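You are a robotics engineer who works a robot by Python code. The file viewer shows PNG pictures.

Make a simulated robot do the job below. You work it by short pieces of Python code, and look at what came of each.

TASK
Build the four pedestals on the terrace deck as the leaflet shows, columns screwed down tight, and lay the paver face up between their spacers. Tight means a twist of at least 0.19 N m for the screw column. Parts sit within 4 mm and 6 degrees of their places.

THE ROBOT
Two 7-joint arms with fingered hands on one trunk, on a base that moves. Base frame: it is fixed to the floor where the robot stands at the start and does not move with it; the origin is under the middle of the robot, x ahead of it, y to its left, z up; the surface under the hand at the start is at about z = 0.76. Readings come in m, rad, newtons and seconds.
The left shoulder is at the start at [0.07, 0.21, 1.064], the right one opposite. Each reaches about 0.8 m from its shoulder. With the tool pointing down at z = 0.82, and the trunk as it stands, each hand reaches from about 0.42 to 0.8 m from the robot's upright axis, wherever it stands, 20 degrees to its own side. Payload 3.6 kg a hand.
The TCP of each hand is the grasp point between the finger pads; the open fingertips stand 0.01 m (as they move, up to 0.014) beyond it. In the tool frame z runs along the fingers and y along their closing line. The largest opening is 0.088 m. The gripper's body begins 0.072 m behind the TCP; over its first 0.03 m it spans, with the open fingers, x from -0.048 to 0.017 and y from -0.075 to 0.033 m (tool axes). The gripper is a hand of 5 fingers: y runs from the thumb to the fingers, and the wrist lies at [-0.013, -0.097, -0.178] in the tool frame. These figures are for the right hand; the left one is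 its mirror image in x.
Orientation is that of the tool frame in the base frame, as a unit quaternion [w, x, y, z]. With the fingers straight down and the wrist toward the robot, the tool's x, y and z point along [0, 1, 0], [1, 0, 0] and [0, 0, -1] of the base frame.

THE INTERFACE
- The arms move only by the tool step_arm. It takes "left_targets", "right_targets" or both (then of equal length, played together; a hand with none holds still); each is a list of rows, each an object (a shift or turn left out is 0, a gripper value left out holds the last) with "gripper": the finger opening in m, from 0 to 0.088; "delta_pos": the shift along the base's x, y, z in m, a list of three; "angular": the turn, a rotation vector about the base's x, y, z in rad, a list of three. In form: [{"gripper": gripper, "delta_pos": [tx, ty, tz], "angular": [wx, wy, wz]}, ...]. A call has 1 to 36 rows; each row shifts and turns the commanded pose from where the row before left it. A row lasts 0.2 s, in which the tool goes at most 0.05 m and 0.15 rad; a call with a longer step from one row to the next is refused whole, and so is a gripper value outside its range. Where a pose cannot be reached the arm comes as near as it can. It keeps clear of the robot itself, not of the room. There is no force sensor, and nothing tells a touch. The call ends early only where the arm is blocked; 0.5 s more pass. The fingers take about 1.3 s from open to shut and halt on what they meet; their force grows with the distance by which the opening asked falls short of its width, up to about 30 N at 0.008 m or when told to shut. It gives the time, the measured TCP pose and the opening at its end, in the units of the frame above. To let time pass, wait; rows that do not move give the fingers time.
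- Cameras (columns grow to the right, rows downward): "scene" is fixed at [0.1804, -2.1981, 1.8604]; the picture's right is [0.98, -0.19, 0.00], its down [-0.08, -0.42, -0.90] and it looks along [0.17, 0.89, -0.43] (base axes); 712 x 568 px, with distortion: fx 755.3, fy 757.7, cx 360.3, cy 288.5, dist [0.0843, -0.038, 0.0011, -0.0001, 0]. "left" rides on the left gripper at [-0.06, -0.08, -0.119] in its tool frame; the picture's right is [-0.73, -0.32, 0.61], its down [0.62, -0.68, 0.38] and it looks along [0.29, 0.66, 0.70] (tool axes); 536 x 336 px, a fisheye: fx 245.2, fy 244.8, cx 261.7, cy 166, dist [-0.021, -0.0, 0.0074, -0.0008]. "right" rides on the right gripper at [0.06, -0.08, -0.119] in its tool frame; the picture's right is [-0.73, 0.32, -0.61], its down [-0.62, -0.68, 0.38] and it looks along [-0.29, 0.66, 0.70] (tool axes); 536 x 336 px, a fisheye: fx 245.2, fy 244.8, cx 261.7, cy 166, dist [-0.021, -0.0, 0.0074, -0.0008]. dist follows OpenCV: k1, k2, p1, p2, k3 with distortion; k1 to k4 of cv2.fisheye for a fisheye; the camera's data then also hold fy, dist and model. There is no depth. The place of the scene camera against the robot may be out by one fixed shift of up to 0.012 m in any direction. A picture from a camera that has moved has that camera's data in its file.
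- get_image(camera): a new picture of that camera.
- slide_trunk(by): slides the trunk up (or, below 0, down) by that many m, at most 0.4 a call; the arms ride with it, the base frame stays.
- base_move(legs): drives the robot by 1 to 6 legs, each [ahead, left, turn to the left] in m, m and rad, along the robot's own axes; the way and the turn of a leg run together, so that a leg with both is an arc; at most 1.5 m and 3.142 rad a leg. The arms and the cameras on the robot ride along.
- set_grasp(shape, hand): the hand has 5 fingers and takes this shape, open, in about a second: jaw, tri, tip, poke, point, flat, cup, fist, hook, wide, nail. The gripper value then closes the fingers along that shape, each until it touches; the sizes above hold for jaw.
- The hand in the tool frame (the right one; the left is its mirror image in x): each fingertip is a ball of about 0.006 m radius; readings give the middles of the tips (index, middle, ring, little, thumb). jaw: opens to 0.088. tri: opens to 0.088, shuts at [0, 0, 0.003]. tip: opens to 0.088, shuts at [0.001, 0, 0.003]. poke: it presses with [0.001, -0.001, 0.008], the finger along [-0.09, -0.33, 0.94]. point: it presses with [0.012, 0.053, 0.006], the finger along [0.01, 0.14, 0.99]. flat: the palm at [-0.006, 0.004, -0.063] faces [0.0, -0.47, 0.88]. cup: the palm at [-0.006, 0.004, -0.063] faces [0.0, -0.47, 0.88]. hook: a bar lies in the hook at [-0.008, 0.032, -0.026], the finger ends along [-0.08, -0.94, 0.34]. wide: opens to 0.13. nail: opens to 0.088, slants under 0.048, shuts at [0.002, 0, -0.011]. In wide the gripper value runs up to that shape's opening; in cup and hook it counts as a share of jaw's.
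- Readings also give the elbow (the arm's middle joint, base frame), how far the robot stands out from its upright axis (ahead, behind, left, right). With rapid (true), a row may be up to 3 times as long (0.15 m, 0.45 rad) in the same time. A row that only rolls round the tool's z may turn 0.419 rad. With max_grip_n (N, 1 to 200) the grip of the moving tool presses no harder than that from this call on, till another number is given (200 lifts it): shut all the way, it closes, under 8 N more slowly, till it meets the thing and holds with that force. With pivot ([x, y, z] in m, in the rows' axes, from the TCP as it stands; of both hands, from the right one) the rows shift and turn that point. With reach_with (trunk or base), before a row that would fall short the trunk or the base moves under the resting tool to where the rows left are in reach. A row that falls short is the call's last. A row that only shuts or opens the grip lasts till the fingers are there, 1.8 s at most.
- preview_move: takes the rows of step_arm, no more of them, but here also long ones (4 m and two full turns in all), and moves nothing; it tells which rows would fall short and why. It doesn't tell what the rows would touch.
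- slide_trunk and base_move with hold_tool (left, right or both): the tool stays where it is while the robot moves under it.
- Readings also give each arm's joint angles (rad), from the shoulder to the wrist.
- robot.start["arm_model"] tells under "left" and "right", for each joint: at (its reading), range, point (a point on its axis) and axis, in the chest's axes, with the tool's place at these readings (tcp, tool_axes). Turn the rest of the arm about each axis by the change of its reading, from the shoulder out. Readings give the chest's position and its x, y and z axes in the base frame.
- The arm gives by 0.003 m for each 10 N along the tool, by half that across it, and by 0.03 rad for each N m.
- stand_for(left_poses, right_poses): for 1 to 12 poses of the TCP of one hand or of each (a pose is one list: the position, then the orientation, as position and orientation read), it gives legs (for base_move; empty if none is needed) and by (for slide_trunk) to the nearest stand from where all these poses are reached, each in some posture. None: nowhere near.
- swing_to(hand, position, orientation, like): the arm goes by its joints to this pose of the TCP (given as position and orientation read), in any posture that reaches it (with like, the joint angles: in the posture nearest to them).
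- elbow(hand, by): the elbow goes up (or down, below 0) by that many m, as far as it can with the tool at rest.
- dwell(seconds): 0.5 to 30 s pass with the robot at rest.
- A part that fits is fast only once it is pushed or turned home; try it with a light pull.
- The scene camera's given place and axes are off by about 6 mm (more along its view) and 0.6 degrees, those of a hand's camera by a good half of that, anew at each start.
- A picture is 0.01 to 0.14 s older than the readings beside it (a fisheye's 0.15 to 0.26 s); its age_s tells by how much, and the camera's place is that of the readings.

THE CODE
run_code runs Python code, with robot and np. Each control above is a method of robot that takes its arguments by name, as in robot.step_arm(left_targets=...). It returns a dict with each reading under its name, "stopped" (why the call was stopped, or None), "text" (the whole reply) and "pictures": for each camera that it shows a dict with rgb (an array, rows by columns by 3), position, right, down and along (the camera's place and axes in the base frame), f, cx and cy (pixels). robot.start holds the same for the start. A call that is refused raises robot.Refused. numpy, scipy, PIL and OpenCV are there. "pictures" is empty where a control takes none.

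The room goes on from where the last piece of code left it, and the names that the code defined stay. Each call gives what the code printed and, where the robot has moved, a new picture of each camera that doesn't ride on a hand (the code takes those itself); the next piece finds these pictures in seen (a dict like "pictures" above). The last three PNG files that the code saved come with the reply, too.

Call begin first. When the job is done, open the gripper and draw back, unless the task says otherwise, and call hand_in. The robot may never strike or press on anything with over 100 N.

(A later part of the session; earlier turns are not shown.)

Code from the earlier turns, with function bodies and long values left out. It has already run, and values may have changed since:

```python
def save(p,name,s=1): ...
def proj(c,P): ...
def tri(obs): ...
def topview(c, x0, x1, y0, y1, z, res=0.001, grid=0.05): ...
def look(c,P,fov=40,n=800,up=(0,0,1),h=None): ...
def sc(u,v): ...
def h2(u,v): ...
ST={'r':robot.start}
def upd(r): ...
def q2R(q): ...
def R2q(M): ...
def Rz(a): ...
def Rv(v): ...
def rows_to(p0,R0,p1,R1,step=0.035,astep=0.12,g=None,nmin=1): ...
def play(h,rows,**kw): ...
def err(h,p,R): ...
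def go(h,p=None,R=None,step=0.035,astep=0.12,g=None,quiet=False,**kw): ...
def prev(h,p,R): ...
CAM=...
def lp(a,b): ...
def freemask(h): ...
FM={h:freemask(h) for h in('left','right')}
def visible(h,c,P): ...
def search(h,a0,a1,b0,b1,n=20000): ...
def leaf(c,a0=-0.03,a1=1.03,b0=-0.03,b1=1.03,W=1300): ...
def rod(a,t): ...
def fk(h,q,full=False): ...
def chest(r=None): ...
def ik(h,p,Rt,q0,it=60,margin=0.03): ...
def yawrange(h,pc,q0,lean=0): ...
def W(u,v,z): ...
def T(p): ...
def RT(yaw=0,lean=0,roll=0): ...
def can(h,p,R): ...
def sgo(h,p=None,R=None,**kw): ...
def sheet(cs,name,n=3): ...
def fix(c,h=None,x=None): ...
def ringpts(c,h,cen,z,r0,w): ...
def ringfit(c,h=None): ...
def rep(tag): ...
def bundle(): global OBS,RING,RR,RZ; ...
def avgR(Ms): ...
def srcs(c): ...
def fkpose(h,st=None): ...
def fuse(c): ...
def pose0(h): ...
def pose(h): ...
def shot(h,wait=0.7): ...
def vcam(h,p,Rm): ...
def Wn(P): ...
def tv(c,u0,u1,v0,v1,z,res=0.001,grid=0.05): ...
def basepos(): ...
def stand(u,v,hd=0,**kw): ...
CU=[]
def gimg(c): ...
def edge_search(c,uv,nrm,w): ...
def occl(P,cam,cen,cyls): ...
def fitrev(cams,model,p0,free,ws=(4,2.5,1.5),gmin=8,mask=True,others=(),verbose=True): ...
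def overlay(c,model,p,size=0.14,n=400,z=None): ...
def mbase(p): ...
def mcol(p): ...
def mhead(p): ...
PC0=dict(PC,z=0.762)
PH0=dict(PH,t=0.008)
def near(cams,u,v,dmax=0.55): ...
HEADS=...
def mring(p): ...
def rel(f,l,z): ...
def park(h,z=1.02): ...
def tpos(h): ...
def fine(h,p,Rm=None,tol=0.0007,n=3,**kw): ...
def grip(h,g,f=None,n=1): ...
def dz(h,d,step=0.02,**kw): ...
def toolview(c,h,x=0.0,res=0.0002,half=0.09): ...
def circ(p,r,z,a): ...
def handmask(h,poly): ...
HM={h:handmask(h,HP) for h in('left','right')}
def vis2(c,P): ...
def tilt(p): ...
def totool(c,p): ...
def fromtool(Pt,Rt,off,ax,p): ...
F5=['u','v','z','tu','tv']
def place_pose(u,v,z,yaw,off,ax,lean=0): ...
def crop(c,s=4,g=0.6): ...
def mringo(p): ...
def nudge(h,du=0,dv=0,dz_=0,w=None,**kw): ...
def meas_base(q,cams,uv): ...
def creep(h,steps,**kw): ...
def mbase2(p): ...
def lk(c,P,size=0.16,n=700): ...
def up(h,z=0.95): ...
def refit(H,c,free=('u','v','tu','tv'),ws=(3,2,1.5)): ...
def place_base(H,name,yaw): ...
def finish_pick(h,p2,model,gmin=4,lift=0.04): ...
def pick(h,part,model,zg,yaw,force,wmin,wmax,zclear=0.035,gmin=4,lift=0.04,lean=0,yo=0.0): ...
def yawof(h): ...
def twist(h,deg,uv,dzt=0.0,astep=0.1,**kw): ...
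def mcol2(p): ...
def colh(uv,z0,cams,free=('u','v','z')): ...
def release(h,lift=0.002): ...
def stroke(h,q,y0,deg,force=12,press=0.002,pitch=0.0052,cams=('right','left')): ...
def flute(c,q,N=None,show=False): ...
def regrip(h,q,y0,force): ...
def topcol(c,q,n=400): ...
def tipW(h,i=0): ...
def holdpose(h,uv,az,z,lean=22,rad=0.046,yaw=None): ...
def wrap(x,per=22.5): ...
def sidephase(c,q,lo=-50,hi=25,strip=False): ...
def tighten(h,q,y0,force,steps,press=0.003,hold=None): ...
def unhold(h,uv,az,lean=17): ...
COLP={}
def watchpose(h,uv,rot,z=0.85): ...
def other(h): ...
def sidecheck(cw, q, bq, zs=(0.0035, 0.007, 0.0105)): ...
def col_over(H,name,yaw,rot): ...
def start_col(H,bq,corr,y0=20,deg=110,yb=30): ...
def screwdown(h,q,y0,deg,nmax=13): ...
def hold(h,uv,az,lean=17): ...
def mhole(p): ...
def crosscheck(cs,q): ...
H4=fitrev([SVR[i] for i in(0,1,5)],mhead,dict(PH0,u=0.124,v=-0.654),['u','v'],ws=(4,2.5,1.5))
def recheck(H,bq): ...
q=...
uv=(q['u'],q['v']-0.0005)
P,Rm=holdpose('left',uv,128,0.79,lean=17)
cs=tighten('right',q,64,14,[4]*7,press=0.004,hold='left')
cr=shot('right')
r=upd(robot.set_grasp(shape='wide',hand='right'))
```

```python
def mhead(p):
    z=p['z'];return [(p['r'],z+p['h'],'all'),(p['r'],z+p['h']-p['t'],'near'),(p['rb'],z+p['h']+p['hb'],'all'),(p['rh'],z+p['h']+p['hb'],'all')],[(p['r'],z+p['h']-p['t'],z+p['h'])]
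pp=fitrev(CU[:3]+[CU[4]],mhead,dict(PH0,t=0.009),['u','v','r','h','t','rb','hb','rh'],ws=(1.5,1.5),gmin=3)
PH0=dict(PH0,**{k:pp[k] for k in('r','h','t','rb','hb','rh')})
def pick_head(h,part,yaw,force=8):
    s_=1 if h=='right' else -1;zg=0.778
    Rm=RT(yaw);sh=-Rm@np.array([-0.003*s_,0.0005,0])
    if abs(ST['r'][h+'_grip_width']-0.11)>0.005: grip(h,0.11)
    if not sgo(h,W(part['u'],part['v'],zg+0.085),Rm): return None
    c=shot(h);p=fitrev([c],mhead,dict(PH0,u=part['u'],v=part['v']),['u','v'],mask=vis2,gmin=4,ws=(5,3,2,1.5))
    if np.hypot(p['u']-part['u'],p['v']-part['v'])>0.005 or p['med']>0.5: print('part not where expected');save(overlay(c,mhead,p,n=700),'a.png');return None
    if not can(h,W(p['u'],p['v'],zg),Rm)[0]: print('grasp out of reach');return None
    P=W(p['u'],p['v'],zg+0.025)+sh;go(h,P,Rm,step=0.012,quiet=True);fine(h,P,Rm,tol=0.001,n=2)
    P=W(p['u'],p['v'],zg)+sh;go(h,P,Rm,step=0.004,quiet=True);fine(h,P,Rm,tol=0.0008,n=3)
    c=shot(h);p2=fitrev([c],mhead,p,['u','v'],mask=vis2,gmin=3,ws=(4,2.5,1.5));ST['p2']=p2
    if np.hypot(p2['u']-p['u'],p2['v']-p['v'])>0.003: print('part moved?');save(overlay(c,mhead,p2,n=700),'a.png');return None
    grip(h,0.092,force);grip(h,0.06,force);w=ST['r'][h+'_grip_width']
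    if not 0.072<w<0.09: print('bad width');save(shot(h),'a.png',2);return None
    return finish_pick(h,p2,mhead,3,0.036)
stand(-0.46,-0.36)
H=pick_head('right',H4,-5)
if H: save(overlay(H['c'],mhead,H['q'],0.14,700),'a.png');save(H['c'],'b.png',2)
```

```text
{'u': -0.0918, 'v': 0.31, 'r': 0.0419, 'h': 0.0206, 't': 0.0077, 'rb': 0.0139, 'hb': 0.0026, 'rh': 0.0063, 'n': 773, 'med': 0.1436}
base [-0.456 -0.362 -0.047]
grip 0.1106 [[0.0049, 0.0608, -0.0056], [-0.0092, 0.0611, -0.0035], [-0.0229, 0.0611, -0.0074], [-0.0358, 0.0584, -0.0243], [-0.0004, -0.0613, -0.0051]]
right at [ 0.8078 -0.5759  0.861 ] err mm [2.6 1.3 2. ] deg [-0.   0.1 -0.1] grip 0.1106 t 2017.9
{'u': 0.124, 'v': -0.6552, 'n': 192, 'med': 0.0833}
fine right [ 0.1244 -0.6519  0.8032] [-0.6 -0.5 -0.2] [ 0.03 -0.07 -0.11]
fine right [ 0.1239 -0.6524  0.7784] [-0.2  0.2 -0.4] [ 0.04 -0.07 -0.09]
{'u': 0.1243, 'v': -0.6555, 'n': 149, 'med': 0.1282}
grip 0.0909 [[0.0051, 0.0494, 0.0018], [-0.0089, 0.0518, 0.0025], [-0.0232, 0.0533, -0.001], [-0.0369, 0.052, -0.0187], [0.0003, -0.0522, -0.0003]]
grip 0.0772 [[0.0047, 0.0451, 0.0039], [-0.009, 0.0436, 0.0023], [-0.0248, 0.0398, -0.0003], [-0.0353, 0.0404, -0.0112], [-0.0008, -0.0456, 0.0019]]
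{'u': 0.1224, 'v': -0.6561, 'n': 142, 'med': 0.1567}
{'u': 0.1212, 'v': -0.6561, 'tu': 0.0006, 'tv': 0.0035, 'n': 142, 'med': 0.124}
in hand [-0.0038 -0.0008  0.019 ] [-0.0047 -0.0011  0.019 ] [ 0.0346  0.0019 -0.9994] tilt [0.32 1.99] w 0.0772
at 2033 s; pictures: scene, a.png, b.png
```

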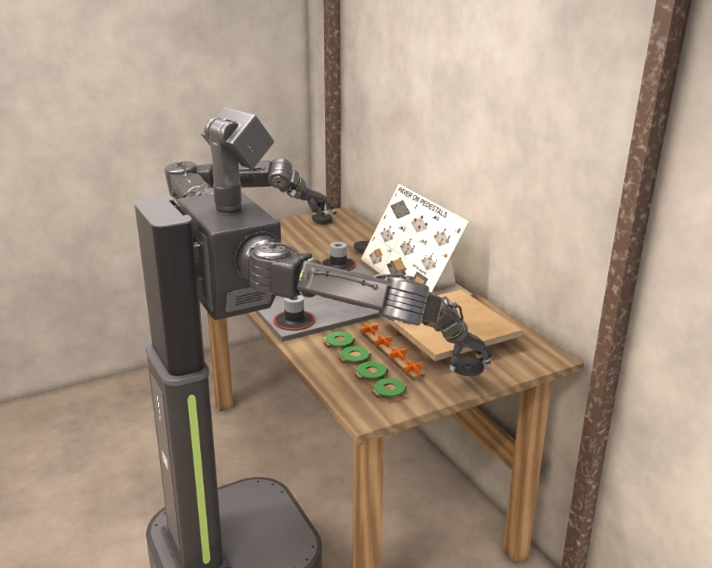

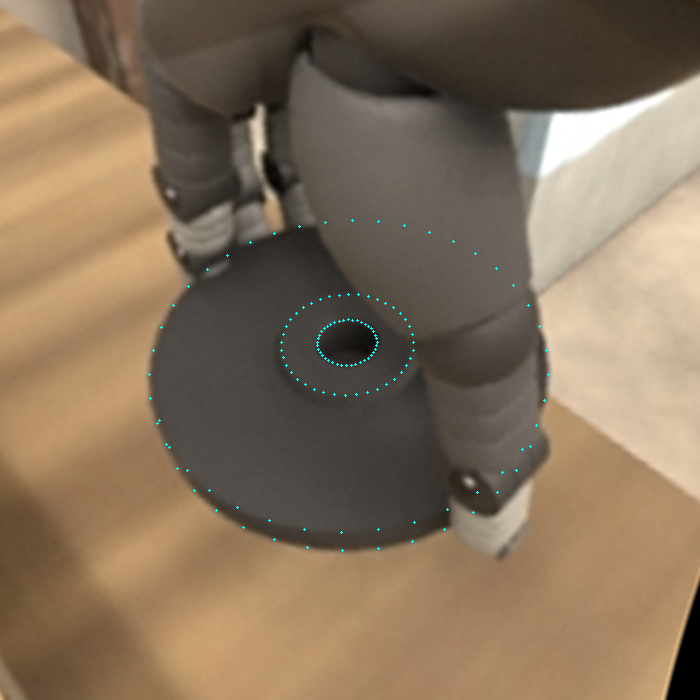

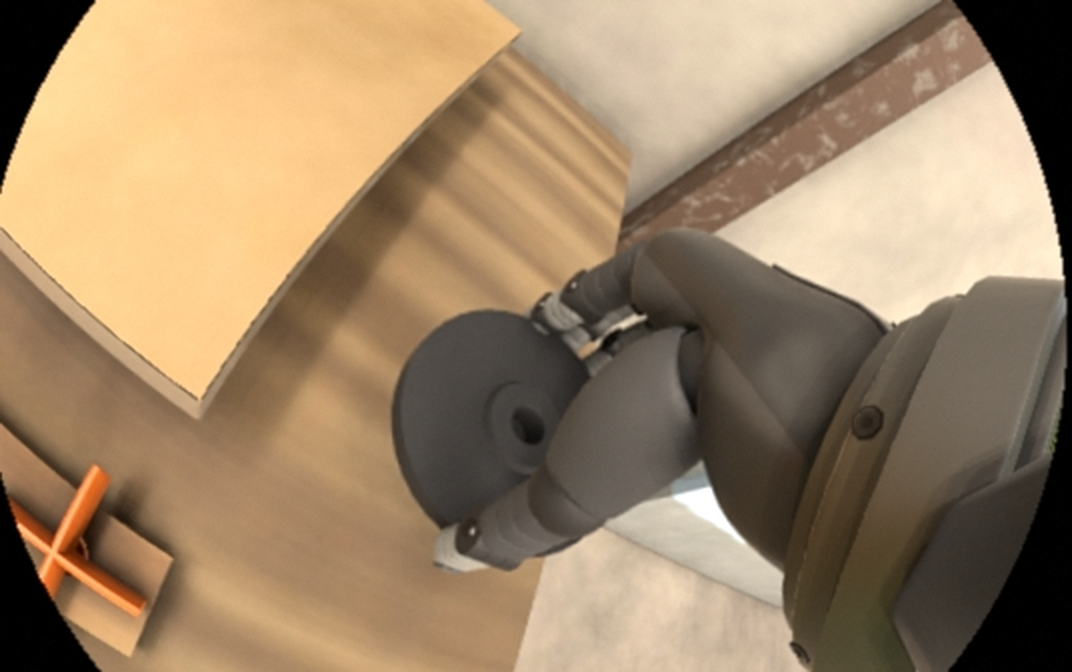

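```python
def vis2(c,P):
    h=c['hand'];st=c['state'];M=HM[h] if (st[h+'_grip_width']<0.068 or st[h+'_shape']=='point') else FM[h]
    uv=np.round(proj(c,P)).astype(int);ok=(uv[...,0]>=0)&(uv[...,0]<536)&(uv[...,1]>=0)&(uv[...,1]<336)
    out=np.zeros(ok.shape,bool);out[ok]=M[uv[ok][:,1],uv[ok][:,0]]>0;return out
def mheadp(p):
    cs,cy=mhead(p);return cs+[(p.get('rp',0.0112),p['z']+0.001,'near')],cy
ZC=0.803
def colfit(name,cams,others=()):
    p=COLP[name];return fitrev(cams,mcol2,dict(PC0,u=p['u'],v=p['v'],z=ZC),['u','v','z'],mask=vis2,gmin=4,ws=(2.5,1.5),others=others)
def head_over(H,name,yaw,rot,watch=True):
    h=H['h'];o=other(h);u,v=COLP[name]['u'],COLP[name]['v']
    P,Rm=place_pose(u,v,0.92,yaw,H['off'],H['ax'])
    if not sgo(h,P,Rm):return
    for z in(0.96,0.865):
        P,Rm=watchpose(o,(u,v),rot,z)
        if not sgo(o,P,Rm,step=0.02):return
    cw=shot(o);c=shot(h,0)
    cq=colfit(name,[cw,c],others=[((u,v),[(0.043,0.93,0.942)])]);u=(cq['u']+u)/2;v=(cq['v']+v)/2;cq['u'],cq['v']=u,v
    q,o_,a=refit(H,c);H['off'],H['ax']=o_,a
    P,Rm=place_pose(u,v,0.860,yaw,H['off'],H['ax']);sgo(h,P,Rm,step=0.008);fine(h,P,Rm)
    return head_check(H,cq)
def head_check(H,cq):
    h=H['h'];cw=shot(other(h));c=shot(h,0);u,v=cq['u'],cq['v']
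    q=fitrev([c,cw],mheadp,fromtool(c['P'],c['Rm'],H['off'],H['ax'],H['q']),F5,mask=vis2,gmin=3,ws=(3,2,1.5));print('tilt',tilt(q),totool(c,q),'off mm',np.round([(q['u']-u)*1e3,(q['v']-v)*1e3],1))
    sheet([overlay(cw,mheadp,q,0.12,600,z=0.86),overlay(c,mheadp,q,0.14,600,z=0.86),lk(cw,(u,v,0.86),0.08,600)],'b.png',3);return q,cq
up('right',0.97);sgo('right',rel(0.53,-0.18,0.97),RT(0),step=0.025)
stand(-0.40,-0.03)
q,cq=head_over(H,'FR',15,-37)
```

```text
right at [ 0.7282 -0.4818  0.9726] err mm [-0.9 -0.5 -2.6] deg [ 0.3 -0.2  0.5] grip 0.077 t 2036.9
base [-0.403 -0.03   0.469]
right at [ 0.686  -0.0792  0.9399] err mm [-0.9 -3.3 -0.7] deg [0.1 0.2 0.1] grip 0.0769 t 2040.4
left at [0.5952 0.0789 0.9599] err mm [0.4 1.5 0.1] deg [-0.1  0.1 -0. ] grip 0.0 t 2044.6
left at [0.5959 0.08   0.8663] err mm [-0.3  0.5 -1.3] deg [-0.1  0.2 -0. ] grip 0.0 t 2046.2
{'u': 0.1521, 'v': -0.1518, 'z': 0.8022, 'n': 217, 'med': 0.2798}
{'u': 0.1532, 'v': -0.1511, 'tu': 0.002, 'tv': 0.0015, 'n': 135, 'med': 0.1493}
refit [-0.0051 -0.0027  0.019 ] [ 0.0414  0.0274 -0.9988] tilt [1.16 0.84]
right at [ 0.6848 -0.0814  0.8814] err mm [ 0.8 -0.1 -2.2] deg [-0.2 -0.4  0.1] grip 0.0778 t 2049.0
fine right [ 0.1545 -0.1476  0.8805] [-1.1 -0.  -1.3] [-0.05  0.02  0.1 ]
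{'u': 0.1541, 'v': -0.1529, 'z': 0.8623, 'tu': -0.003, 'tv': 0.0036, 'n': 318, 'med': 0.3001}
tilt [-1.74  2.07] (array([-0.0057, -0.0022,  0.0178]), array([ 0.0854,  0.0082, -0.9963])) off mm [ 1.6 -0.8]
at 2053 s; pictures: scene, b.png
```

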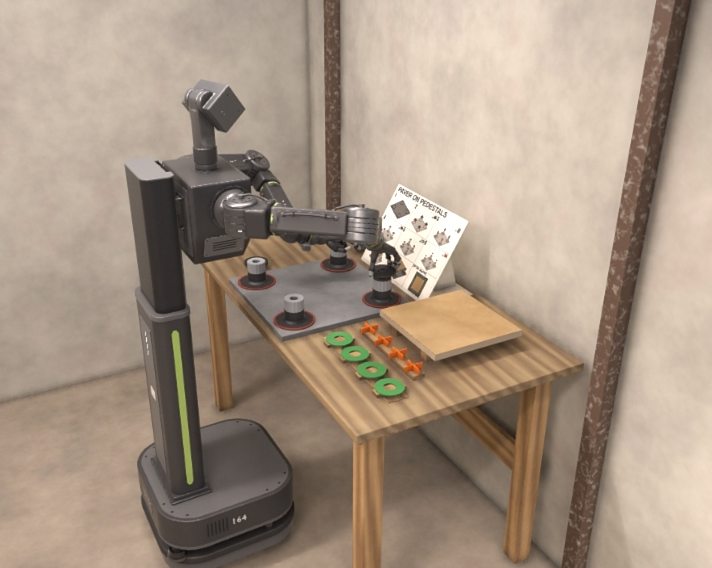

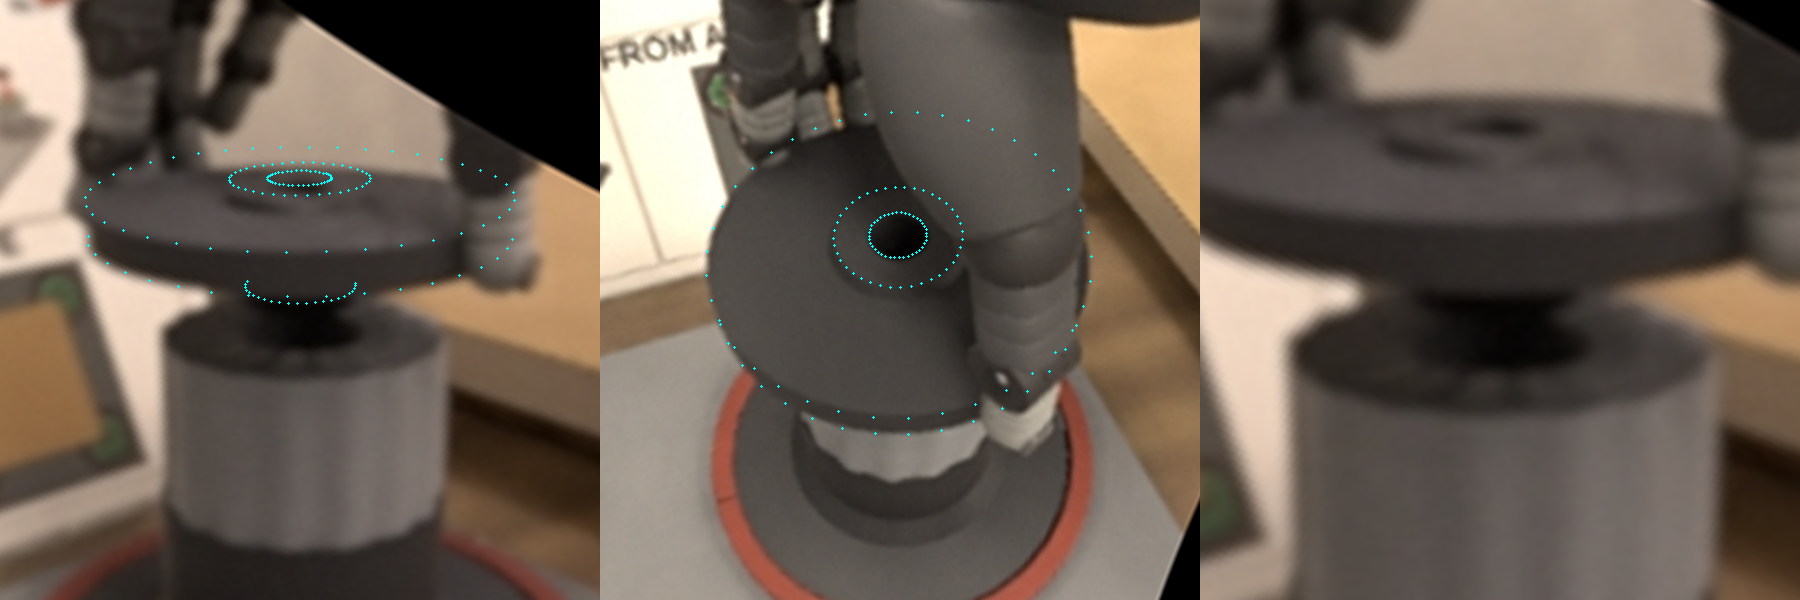

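```python
c=shot('right',0);q,o_,a=refit(H,c);print((q['u']-cq['u'])*1e3,(q['v']-cq['v'])*1e3)
nudge('right',-0.0008,-0.0005,-0.004)
ims=[]
for d in(-0.003,-0.002,-0.002,-0.003,-0.003,-0.003):
    z0=tpos('right')[2];creep('right',[d]);cw=shot('left',0.5);ims.append(lk(cw,(cq['u'],cq['v'],0.855),0.11,520))
    c=shot('right',0);q,o_,a=refit(H,c)
    if np.linalg.norm(a-H['ax'])>0.06 or (z0-tpos('right')[2]<0.3*abs(d) and len(ims)>2):break
sheet(ims,'b.png',3)
```

```text
{'u': 0.1541, 'v': -0.1524, 'tu': -0.0005, 'tv': 0.0005, 'n': 143, 'med': 0.128}
refit [-0.0053 -0.0021  0.019 ] [ 0.0494  0.0246 -0.9985] tilt [-0.31  0.32]
1.639522080715411 -0.3442113686092929
 dz -0.003 [ 0.1524 -0.149   0.873 ] 0.0776 [0.0045, 0.0034, 0.0001, -0.0112, 0.0022]
{'u': 0.1525, 'v': -0.1536, 'tu': 0.0006, 'tv': 0.0005, 'n': 140, 'med': 0.1318}
refit [-0.005  -0.0022  0.019 ] [ 0.0463  0.0349 -0.9983] tilt [0.34 0.29]
 dz -0.002 [ 0.1532 -0.1471  0.8708] 0.0776 [0.0044, 0.0034, -0.0003, -0.0112, 0.0022]
{'u': 0.1528, 'v': -0.1519, 'tu': 0.0004, 'tv': 0.0007, 'n': 138, 'med': 0.1291}
refit [-0.0052 -0.0022  0.019 ] [ 0.0489  0.0335 -0.9982] tilt [0.24 0.38]
 dz -0.002 [ 0.1537 -0.1479  0.8685] 0.0776 [0.004, 0.0034, -0.0003, -0.0112, 0.0022]
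{'u': 0.1535, 'v': -0.1529, 'tu': -0.0002, 'tv': 0.0006, 'n': 141, 'med': 0.1179}
refit [-0.0053 -0.0021  0.019 ] [ 0.0492  0.027  -0.9984] tilt [-0.12  0.35]
 dz -0.003 [ 0.1523 -0.1484  0.8652] 0.0776 [0.0042, 0.0034, -0.0003, -0.0112, 0.0022]
{'u': 0.152, 'v': -0.153, 'tu': 0.0004, 'tv': -0.0001, 'n': 142, 'med': 0.1065}
refit [-0.0051 -0.0021  0.019 ] [ 0.0423  0.0315 -0.9986] tilt [ 0.22 -0.05]
 dz -0.003 [ 0.1533 -0.1482  0.8625] 0.0776 [0.0042, 0.0034, -0.0003, -0.0112, 0.0022]
{'u': 0.1528, 'v': -0.1532, 'tu': -0.0002, 'tv': 0.0005, 'n': 141, 'med': 0.1503}
refit [-0.0054 -0.002   0.019 ] [ 0.0478  0.0277 -0.9985] tilt [-0.13  0.28]
 dz -0.003 [ 0.153  -0.1483  0.8605] 0.0776 [0.0042, 0.0034, -0.0003, -0.0112, 0.0022]
{'u': 0.153, 'v': -0.1532, 'tu': -0.0012, 'tv': 0.0015, 'n': 142, 'med': 0.1233}
refit [-0.0059 -0.0015  0.019 ] [ 0.0595  0.0208 -0.998 ] tilt [-0.67  0.85]
at 2065 s; pictures: scene, b.png
```

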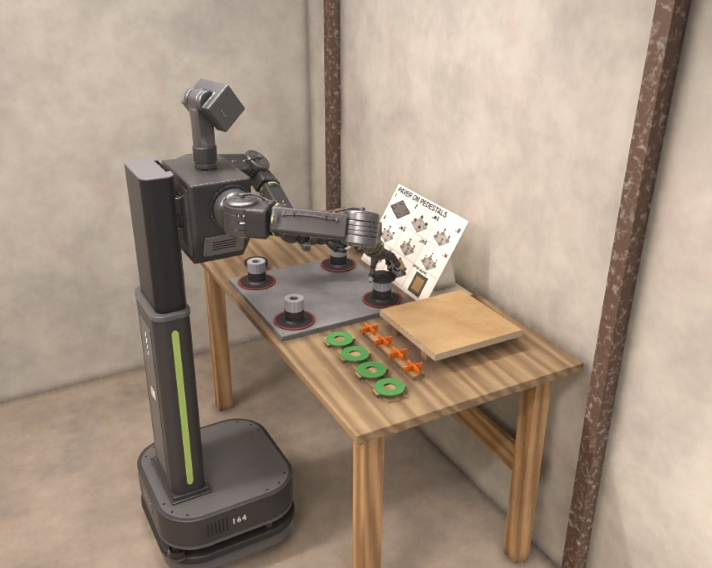

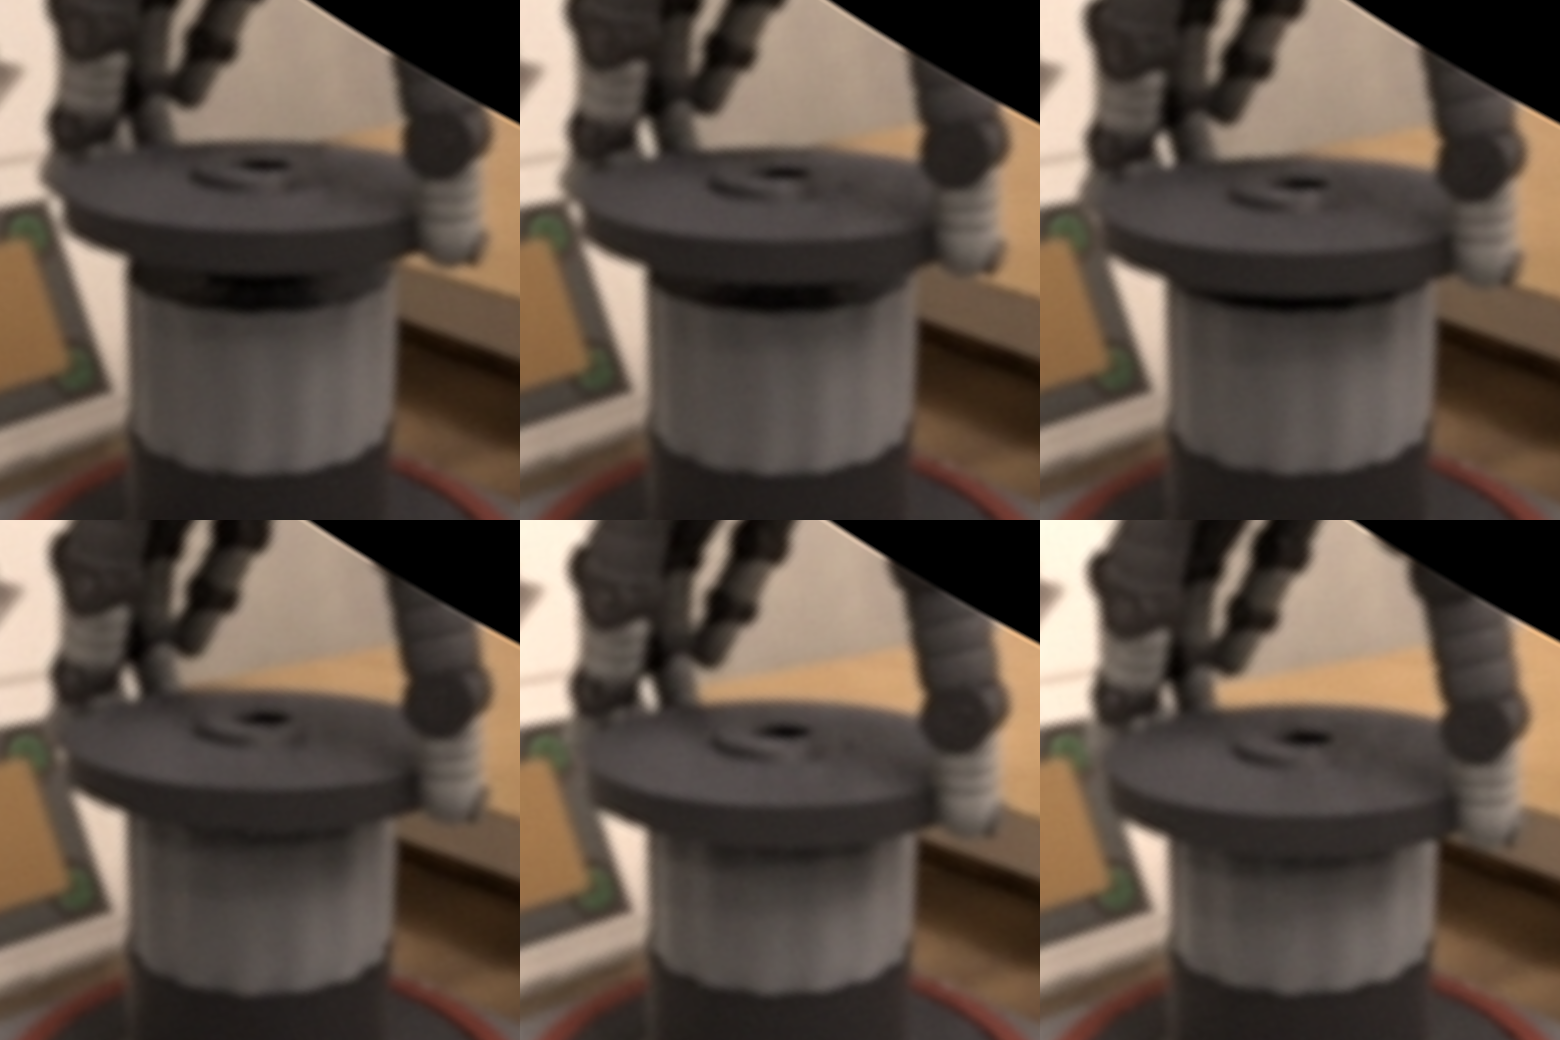

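```python
ims=[]
def headz(cw,cq,z0): 
    return fitrev([cw],lambda p:([(p['r'],p['z']+p['h']-p['t'],'near'),(p['r'],p['z']+p['h'],'near'),(p['rh'],p['z']+p['h']+p['hb'],'all')],[]),dict(PH0,u=cq['u'],v=cq['v'],z=z0),['z'],mask=vis2,gmin=3,ws=(3,2,1.5),verbose=False)['z']
for d in(-0.002,-0.002,0.004,0.002,0.002):
    creep('right',[d]);cw=shot('left',0.5);ims.append(lk(cw,(cq['u'],cq['v'],0.855),0.11,520));print('  head z',headz(cw,cq,tpos('right')[2]-0.0185))
sheet(ims,'b.png',3)
```

```text
dz -0.002 [ 0.1533 -0.1482  0.86  ] 0.0767 [0.0042, 0.0027, 0.0008, -0.0112, 0.0022]
  head z 0.8412426785683057
 dz -0.002 [ 0.1528 -0.1485  0.8596] 0.0766 [0.0042, 0.0027, 0.0008, -0.0112, 0.0022]
  head z 0.8412989169163876
 dz 0.004 [ 0.1532 -0.1481  0.8599] 0.0767 [0.0042, 0.0026, 0.0009, -0.0112, 0.0022]
  head z 0.8417205984472
 dz 0.002 [ 0.1526 -0.1489  0.8614] 0.0782 [0.0042, 0.0026, 0.0009, -0.0112, 0.0019]
  head z 0.8414373621559227
 dz 0.002 [ 0.1536 -0.1489  0.8633] 0.0788 [0.0042, 0.0046, 0.0009, -0.0112, 0.0017]
  head z 0.8436798267818694
at 2073 s; pictures: scene, b.png
```

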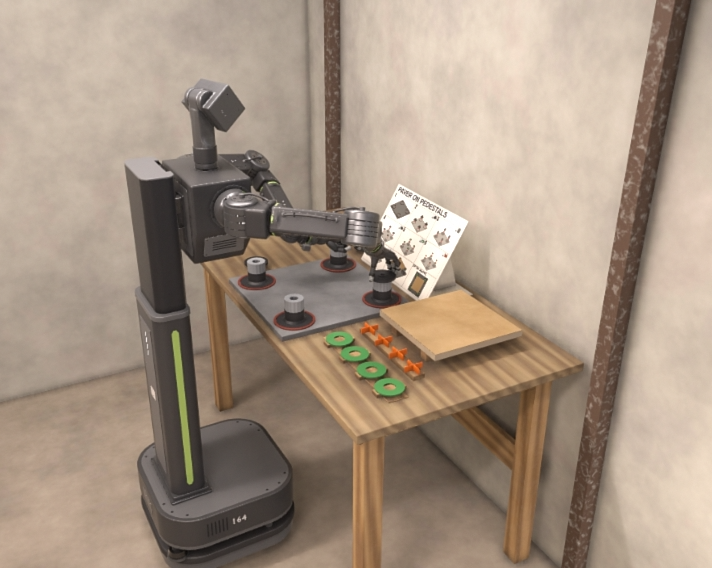

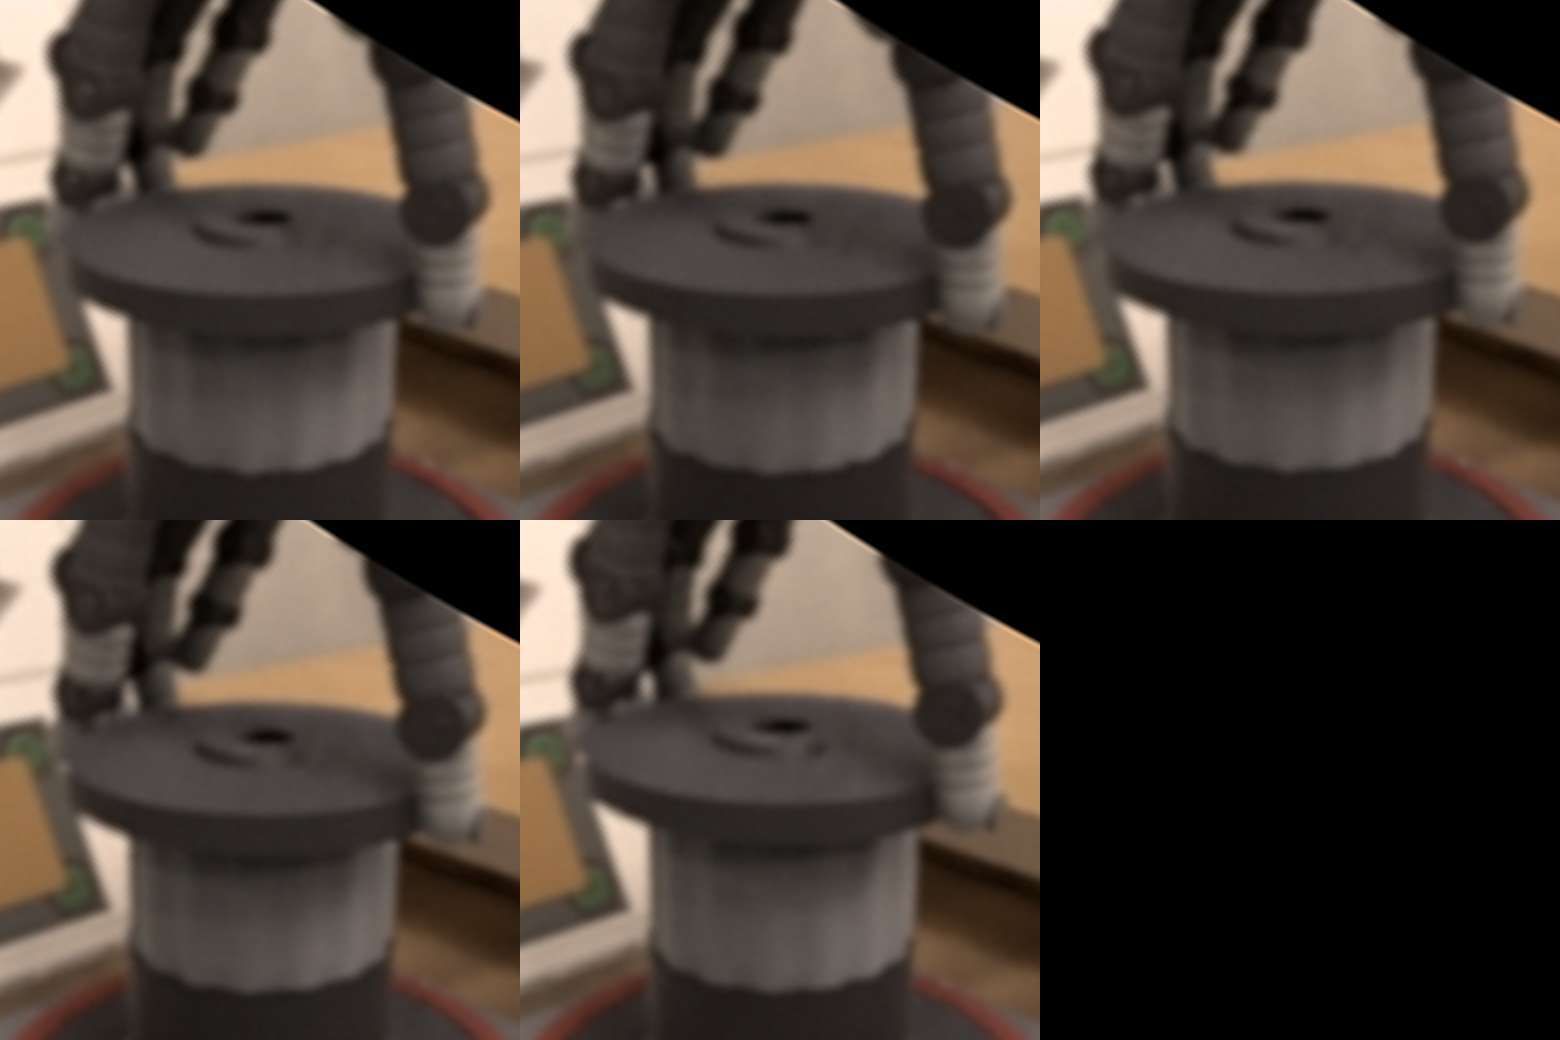

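```python
creep('right',[-0.002,-0.002])
grip('right',0.11);dz('right',0.03,0.005)
cw=shot('left');c=shot('right',0)
hq=fitrev([c],mhead,dict(PH0,u=cq['u'],v=cq['v'],z=0.8413),['u','v'],mask=vis2,gmin=3,ws=(3,2,1.5));print(headz(cw,cq,0.8413))
ims=[lk(cw,(cq['u'],cq['v'],0.86),0.11,520)]
grip('right',0.0,30)
P=W(hq['u'],hq['v'],0.879);go('right',P,RT(15),step=0.004);fine('right',P,RT(15))
creep('right',[-0.004,-0.003,-0.003,-0.003,-0.002])
cw=shot('left');print(headz(cw,cq,0.8413));ims.append(lk(cw,(cq['u'],cq['v'],0.86),0.11,520))
dz('right',0.025,0.005);grip('right',0.11)
cw=shot('left');print(headz(cw,cq,0.8413));ims.append(lk(cw,(cq['u'],cq['v'],0.86),0.11,520))
sheet(ims,'b.png',3)
```

```text
dz -0.002 [ 0.1537 -0.1486  0.861 ] 0.0788 [0.0042, 0.0046, 0.0009, -0.0112, 0.0017]
 dz -0.002 [ 0.1534 -0.1485  0.8603] 0.0783 [0.0042, 0.0039, -0.0005, -0.0112, 0.0027]
grip 0.1109 [[0.0042, 0.0613, -0.0057], [-0.0092, 0.0613, -0.0032], [-0.0234, 0.0619, -0.0058], [-0.0362, 0.0572, -0.0229], [0.0, -0.0608, -0.0054]]
{'u': 0.1519, 'v': -0.1536, 'n': 166, 'med': 0.1024}
0.8416643438056861
grip 0.0 [[0.0047, -0.0014, 0.0025], [-0.0093, 0.0011, 0.0025], [-0.0231, 0.0016, 0.0001], [-0.0351, 0.0039, -0.0098], [-0.0015, 0.002, -0.0005]]
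right at [ 0.6851 -0.088   0.8789] err mm [ 0.8 -0.   0.1] deg [ 0.1 -0.1 -0. ] grip 0.0 t 2085.8
fine right [ 0.1518 -0.1537  0.8789] [0.  0.1 0.1] [ 0.05 -0.1   0.01]
 dz -0.004 [ 0.1515 -0.153   0.8758] 0.0 [0.0012, 0.0014, 0.0001, -0.0098, -0.0051]
 dz -0.003 [ 0.1515 -0.1538  0.8732] 0.0 [0.0012, 0.0014, 0.0001, -0.0098, -0.0051]
 dz -0.003 [ 0.1523 -0.1541  0.872 ] 0.0 [0.0012, 0.0008, 0.0001, -0.0098, -0.0053]
 dz -0.003 [ 0.1525 -0.1542  0.8715] 0.0 [0.0004, 0.0016, 0.0001, -0.0098, -0.0049]
 dz -0.002 [ 0.153  -0.1537  0.8712] 0.0 [0.0004, 0.0004, 0.0001, -0.0098, -0.0049]
0.8409970746633882
grip 0.1103 [[0.0047, 0.0605, -0.0049], [-0.0097, 0.0617, -0.0028], [-0.0225, 0.0607, -0.0068], [-0.0348, 0.0552, -0.0209], [-0.0007, -0.0611, -0.0055]]
0.8413167214821414
at 2098 s; pictures: scene, b.png
```

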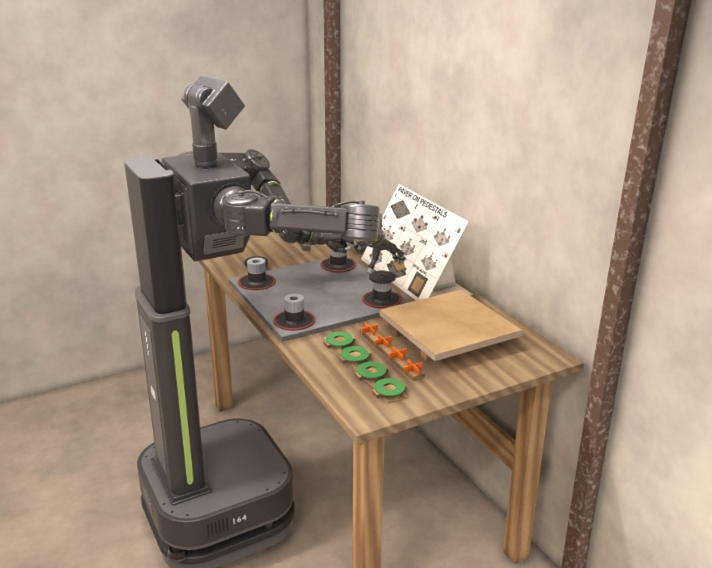

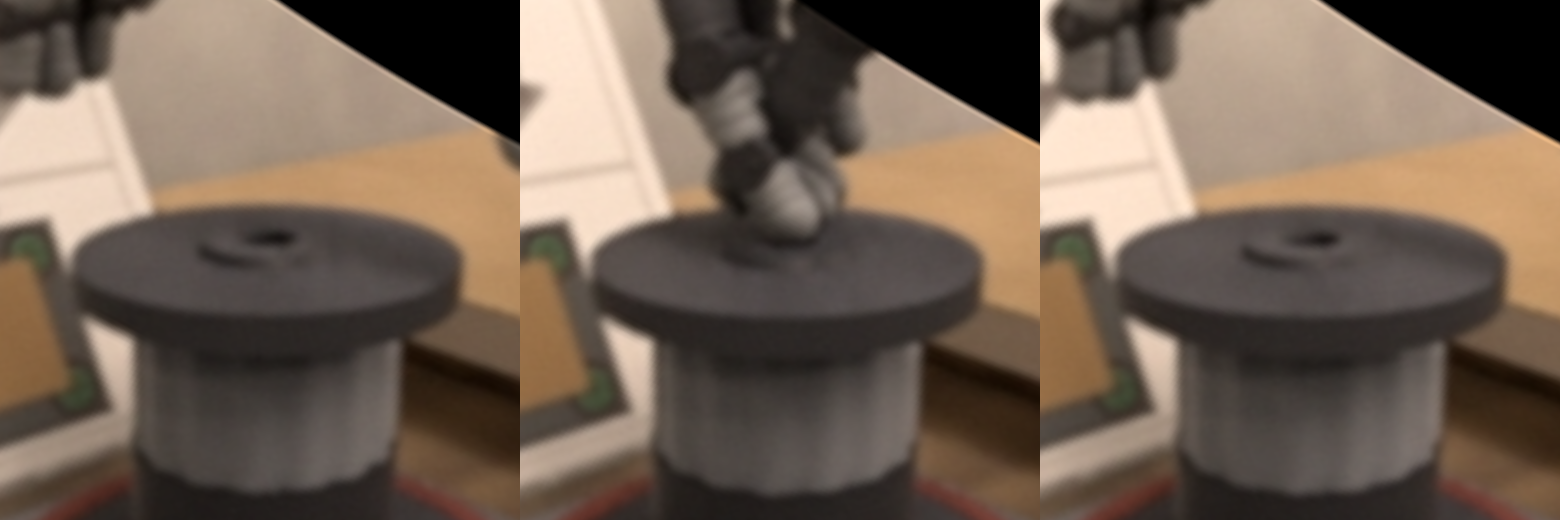

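```python
Rm=RT(15);P=W(hq['u'],hq['v'],0.8413+0.018)-Rm@[-0.004,-0.0005,0]
go('right',P+[0,0,0.02],Rm,step=0.005,quiet=True);fine('right',P+[0,0,0.02],Rm,tol=0.001)
go('right',P,Rm,step=0.004,quiet=True);fine('right',P,Rm)
grip('right',0.092,6);grip('right',0.06,6)
ims=[]
for d in(0,0.002,0.002,-0.003,-0.002):
    if d:creep('right',[d])
    cw=shot('left',0.5);ims.append(lk(cw,(cq['u'],cq['v'],0.84),0.14,520));print('  head z',headz(cw,cq,tpos('right')[2]-0.018))
grip('right',0.11);dz('right',0.03,0.005)
cw=shot('left',0.5);ims.append(lk(cw,(cq['u'],cq['v'],0.84),0.14,520));print('  head z',headz(cw,cq,0.8413))
sheet(ims,'b.png',3)
```

```text
fine right [ 0.1513 -0.149   0.8792] [ 0.2 -0.6  0.1] [ 0.01 -0.23  0.03]
fine right [ 0.15   -0.1494  0.8579] [1.3 0.2 1.4] [ 0.06 -0.05  0.21]
grip 0.0913 [[0.0041, 0.0501, 0.001], [-0.0095, 0.0521, 0.0017], [-0.023, 0.0538, -0.0008], [-0.0361, 0.0493, -0.0173], [-0.0005, -0.0525, -0.0003]]
grip 0.0784 [[0.0051, 0.0439, 0.0033], [-0.0094, 0.0447, 0.0024], [-0.023, 0.0432, 0.0002], [-0.0351, 0.0389, -0.0121], [0.0007, -0.0468, 0.0023]]
  head z 0.8414892916316319
 dz 0.002 [ 0.15   -0.1486  0.8596] 0.0784 [0.0033, 0.0024, 0.0002, -0.0121, 0.0023]
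  head z 0.8411546782807499
 dz 0.002 [ 0.151  -0.1499  0.8622] 0.0763 [0.0041, 0.0024, 0.0005, -0.0121, 0.0025]
  head z 0.8466812900513356
 dz -0.003 [ 0.1507 -0.1497  0.8596] 0.0789 [0.0041, 0.0042, 0.0005, -0.0121, 0.0023]
  head z 0.8434672578633404
 dz -0.002 [ 0.151  -0.149   0.8583] 0.0813 [0.0041, 0.0039, 0.0005, -0.0121, 0.0019]
  head z 0.8416653838598985
grip 0.1098 [[0.005, 0.0603, -0.0039], [-0.0094, 0.0604, -0.0032], [-0.0238, 0.0609, -0.0063], [-0.0363, 0.0564, -0.0226], [-0.001, -0.0605, -0.0048]]
  head z 0.8416168921271138
at 2120 s; pictures: scene, b.png
```

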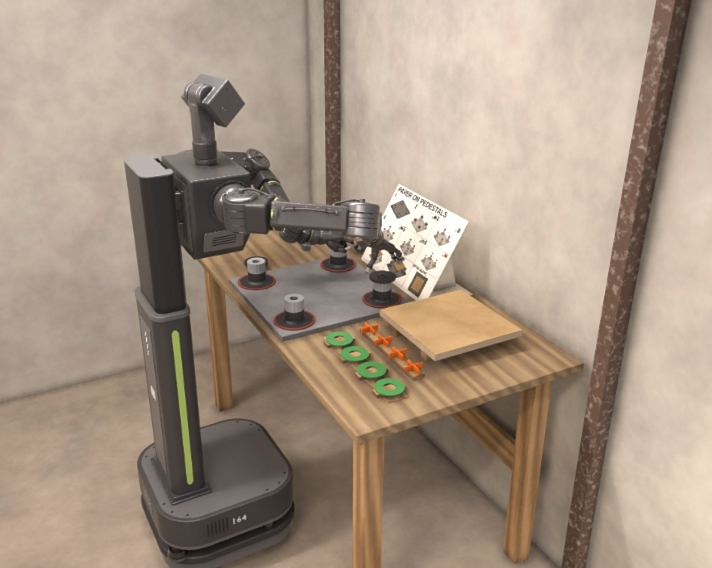

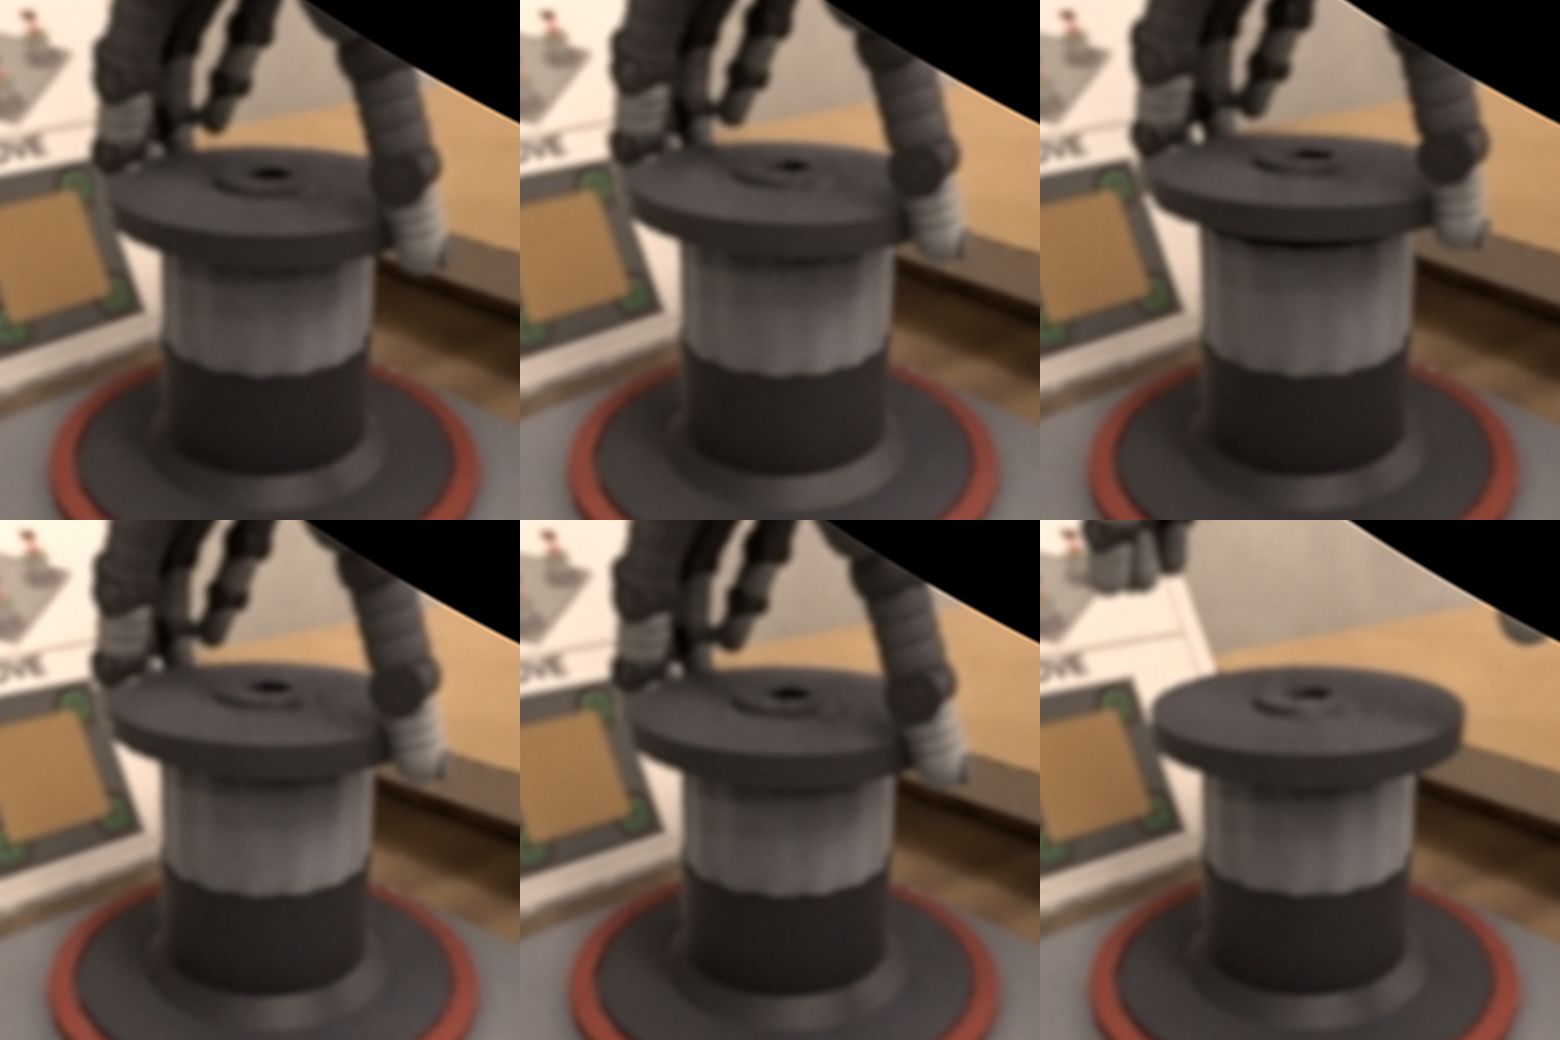

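```python
ZH=0.8413;HP_={'FR':hq}
def place_head(H,name,yaw,rot):
    h=H['h'];o=other(h);u,v=COLP[name]['u'],COLP[name]['v']
    P,Rm=place_pose(u,v,0.92,yaw,H['off'],H['ax'])
    if not sgo(h,P,Rm):return
    for z in(0.97,0.87):
        P,Rm=watchpose(o,(u,v),rot,z)
        if not sgo(o,P,Rm,step=0.02):return
    cw=shot(o);c=shot(h,0)
    cq=colfit(name,[cw,c]);u=(cq['u']+u)/2;v=(cq['v']+v)/2;cq['u'],cq['v']=u,v
    q,o_,a=refit(H,c)
    if q['med']>0.35 or np.linalg.norm(o_-H['off'])>0.005: print('check grip');save(overlay(c,mhead,q,0.14,700),'a.png');return
    H['off'],H['ax']=o_,a
    P,Rm=place_pose(u,v,0.859,yaw,H['off'],H['ax']);sgo(h,P,Rm,step=0.008);fine(h,P,Rm)
    cw=shot(o);c=shot(h,0);q,o_,a=refit(H,c);d=np.array([q['u']-u,q['v']-v]);print('off mm',d*1e3)
    ims=[lk(cw,(u,v,0.86),0.09,520),overlay(c,mhead,q,0.14,520)]
    if np.linalg.norm(d)>0.003: sheet(ims,'b.png',3);return
    nudge(h,-0.7*d[0],-0.7*d[1],-0.003);ok=True
    while True:
        z0=tpos(h)[2];rem=z0-H['off'][2]-ZH
        if rem<0.001:break
        st=min(0.003,rem+0.0005);creep(h,[-st]);c=shot(h,0.5);q,o_,a=refit(H,c)
        if np.linalg.norm(a-H['ax'])>0.05 or np.linalg.norm(o_-H['off'])>0.0025 or (z0-tpos(h)[2]<0.25*st and rem>0.003): ok=False;print('stuck?');break
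    if ok: creep(h,[-0.001])
    cw=shot(o,0.5);ims.append(lk(cw,(u,v,0.855),0.11,520));z=headz(cw,cq,tpos(h)[2]-H['off'][2]);print('head z',z)
    if ok and z<0.8432:
        grip(h,0.11);dz(h,0.03,0.005);cw=shot(o);c=shot(h,0);print('head z',headz(cw,cq,ZH))
        HP_[name]=fitrev([c],mhead,dict(PH0,u=u,v=v,z=ZH),['u','v'],mask=vis2,gmin=3,ws=(3,2,1.5));ims+=[lk(cw,(u,v,0.84),0.14,520),overlay(c,mhead,HP_[name],0.14,520)]
        sheet(ims,'b.png',3);return True
    sheet(ims,'b.png',3);ST['cq']=cq
up('right',1.0);up('left',0.98);park('right');sgo('left',rel(0.52,0.22,1.0),RT(-10,0))
upd(robot.set_grasp(shape='point',hand='right'));upd(robot.set_grasp(shape='wide',hand='left'))
stand(-0.34,0.08)
H=pick_head('left',HEADS[1],-15)
if H: save(overlay(H['c'],mhead,H['q'],0.14,700),'a.png')
```

```text
right at [ 0.68   -0.3337  1.0194] err mm [-2.8 -1.   0.6] deg [-0.1 -0.3 -0.2] grip 0.1098 t 2125.4
left at [0.5497 0.2339 1.0029] err mm [-2.9 -1.2 -2.9] deg [-0.1 -0.   0.1] grip 0.0 t 2126.9
base [-0.338  0.082  0.412]
grip 0.1096 [[-0.0053, 0.0597, -0.0045], [0.0095, 0.0608, -0.0033], [0.0226, 0.0613, -0.0054], [0.0364, 0.057, -0.0236], [0.0005, -0.0619, -0.005]]
left at [0.7218 0.3588 0.8635] err mm [ 1.2  1.9 -0.5] deg [ 0.  -0.1  0.1] grip 0.1096 t 2135.0
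{'u': 0.3201, 'v': 0.2628, 'n': 175, 'med': 0.0916}
fine left [0.3182 0.26   0.8033] [ 0.6  0.2 -0.3] [0.02 0.15 0.04]
fine left [0.3186 0.2602 0.7782] [ 0.3 -0.1 -0.2] [-0.    0.14  0.01]
{'u': 0.321, 'v': 0.2624, 'n': 107, 'med': 0.1072}
grip 0.0914 [[-0.0046, 0.0522, 0.0008], [0.0087, 0.0521, 0.0022], [0.023, 0.0521, -0.0005], [0.0354, 0.0499, -0.0178], [-0.0005, -0.0527, -0.0004]]
grip 0.0793 [[-0.0053, 0.043, 0.0021], [0.0086, 0.0439, 0.0025], [0.0221, 0.0416, -0.0003], [0.0366, 0.0384, -0.011], [-0.0002, -0.0483, 0.0015]]
{'u': 0.3186, 'v': 0.2636, 'n': 105, 'med': 0.1229}
{'u': 0.32, 'v': 0.2639, 'tu': -0.0021, 'tv': 0.0008, 'n': 105, 'med': 0.1179}
in hand [ 0.0034 -0.      0.0187] [0.0036 0.0002 0.0187] [ 0.001  -0.0201 -0.9998] tilt [-1.23  0.44] w 0.0793
at 2151 s; pictures: scene, a.png
```

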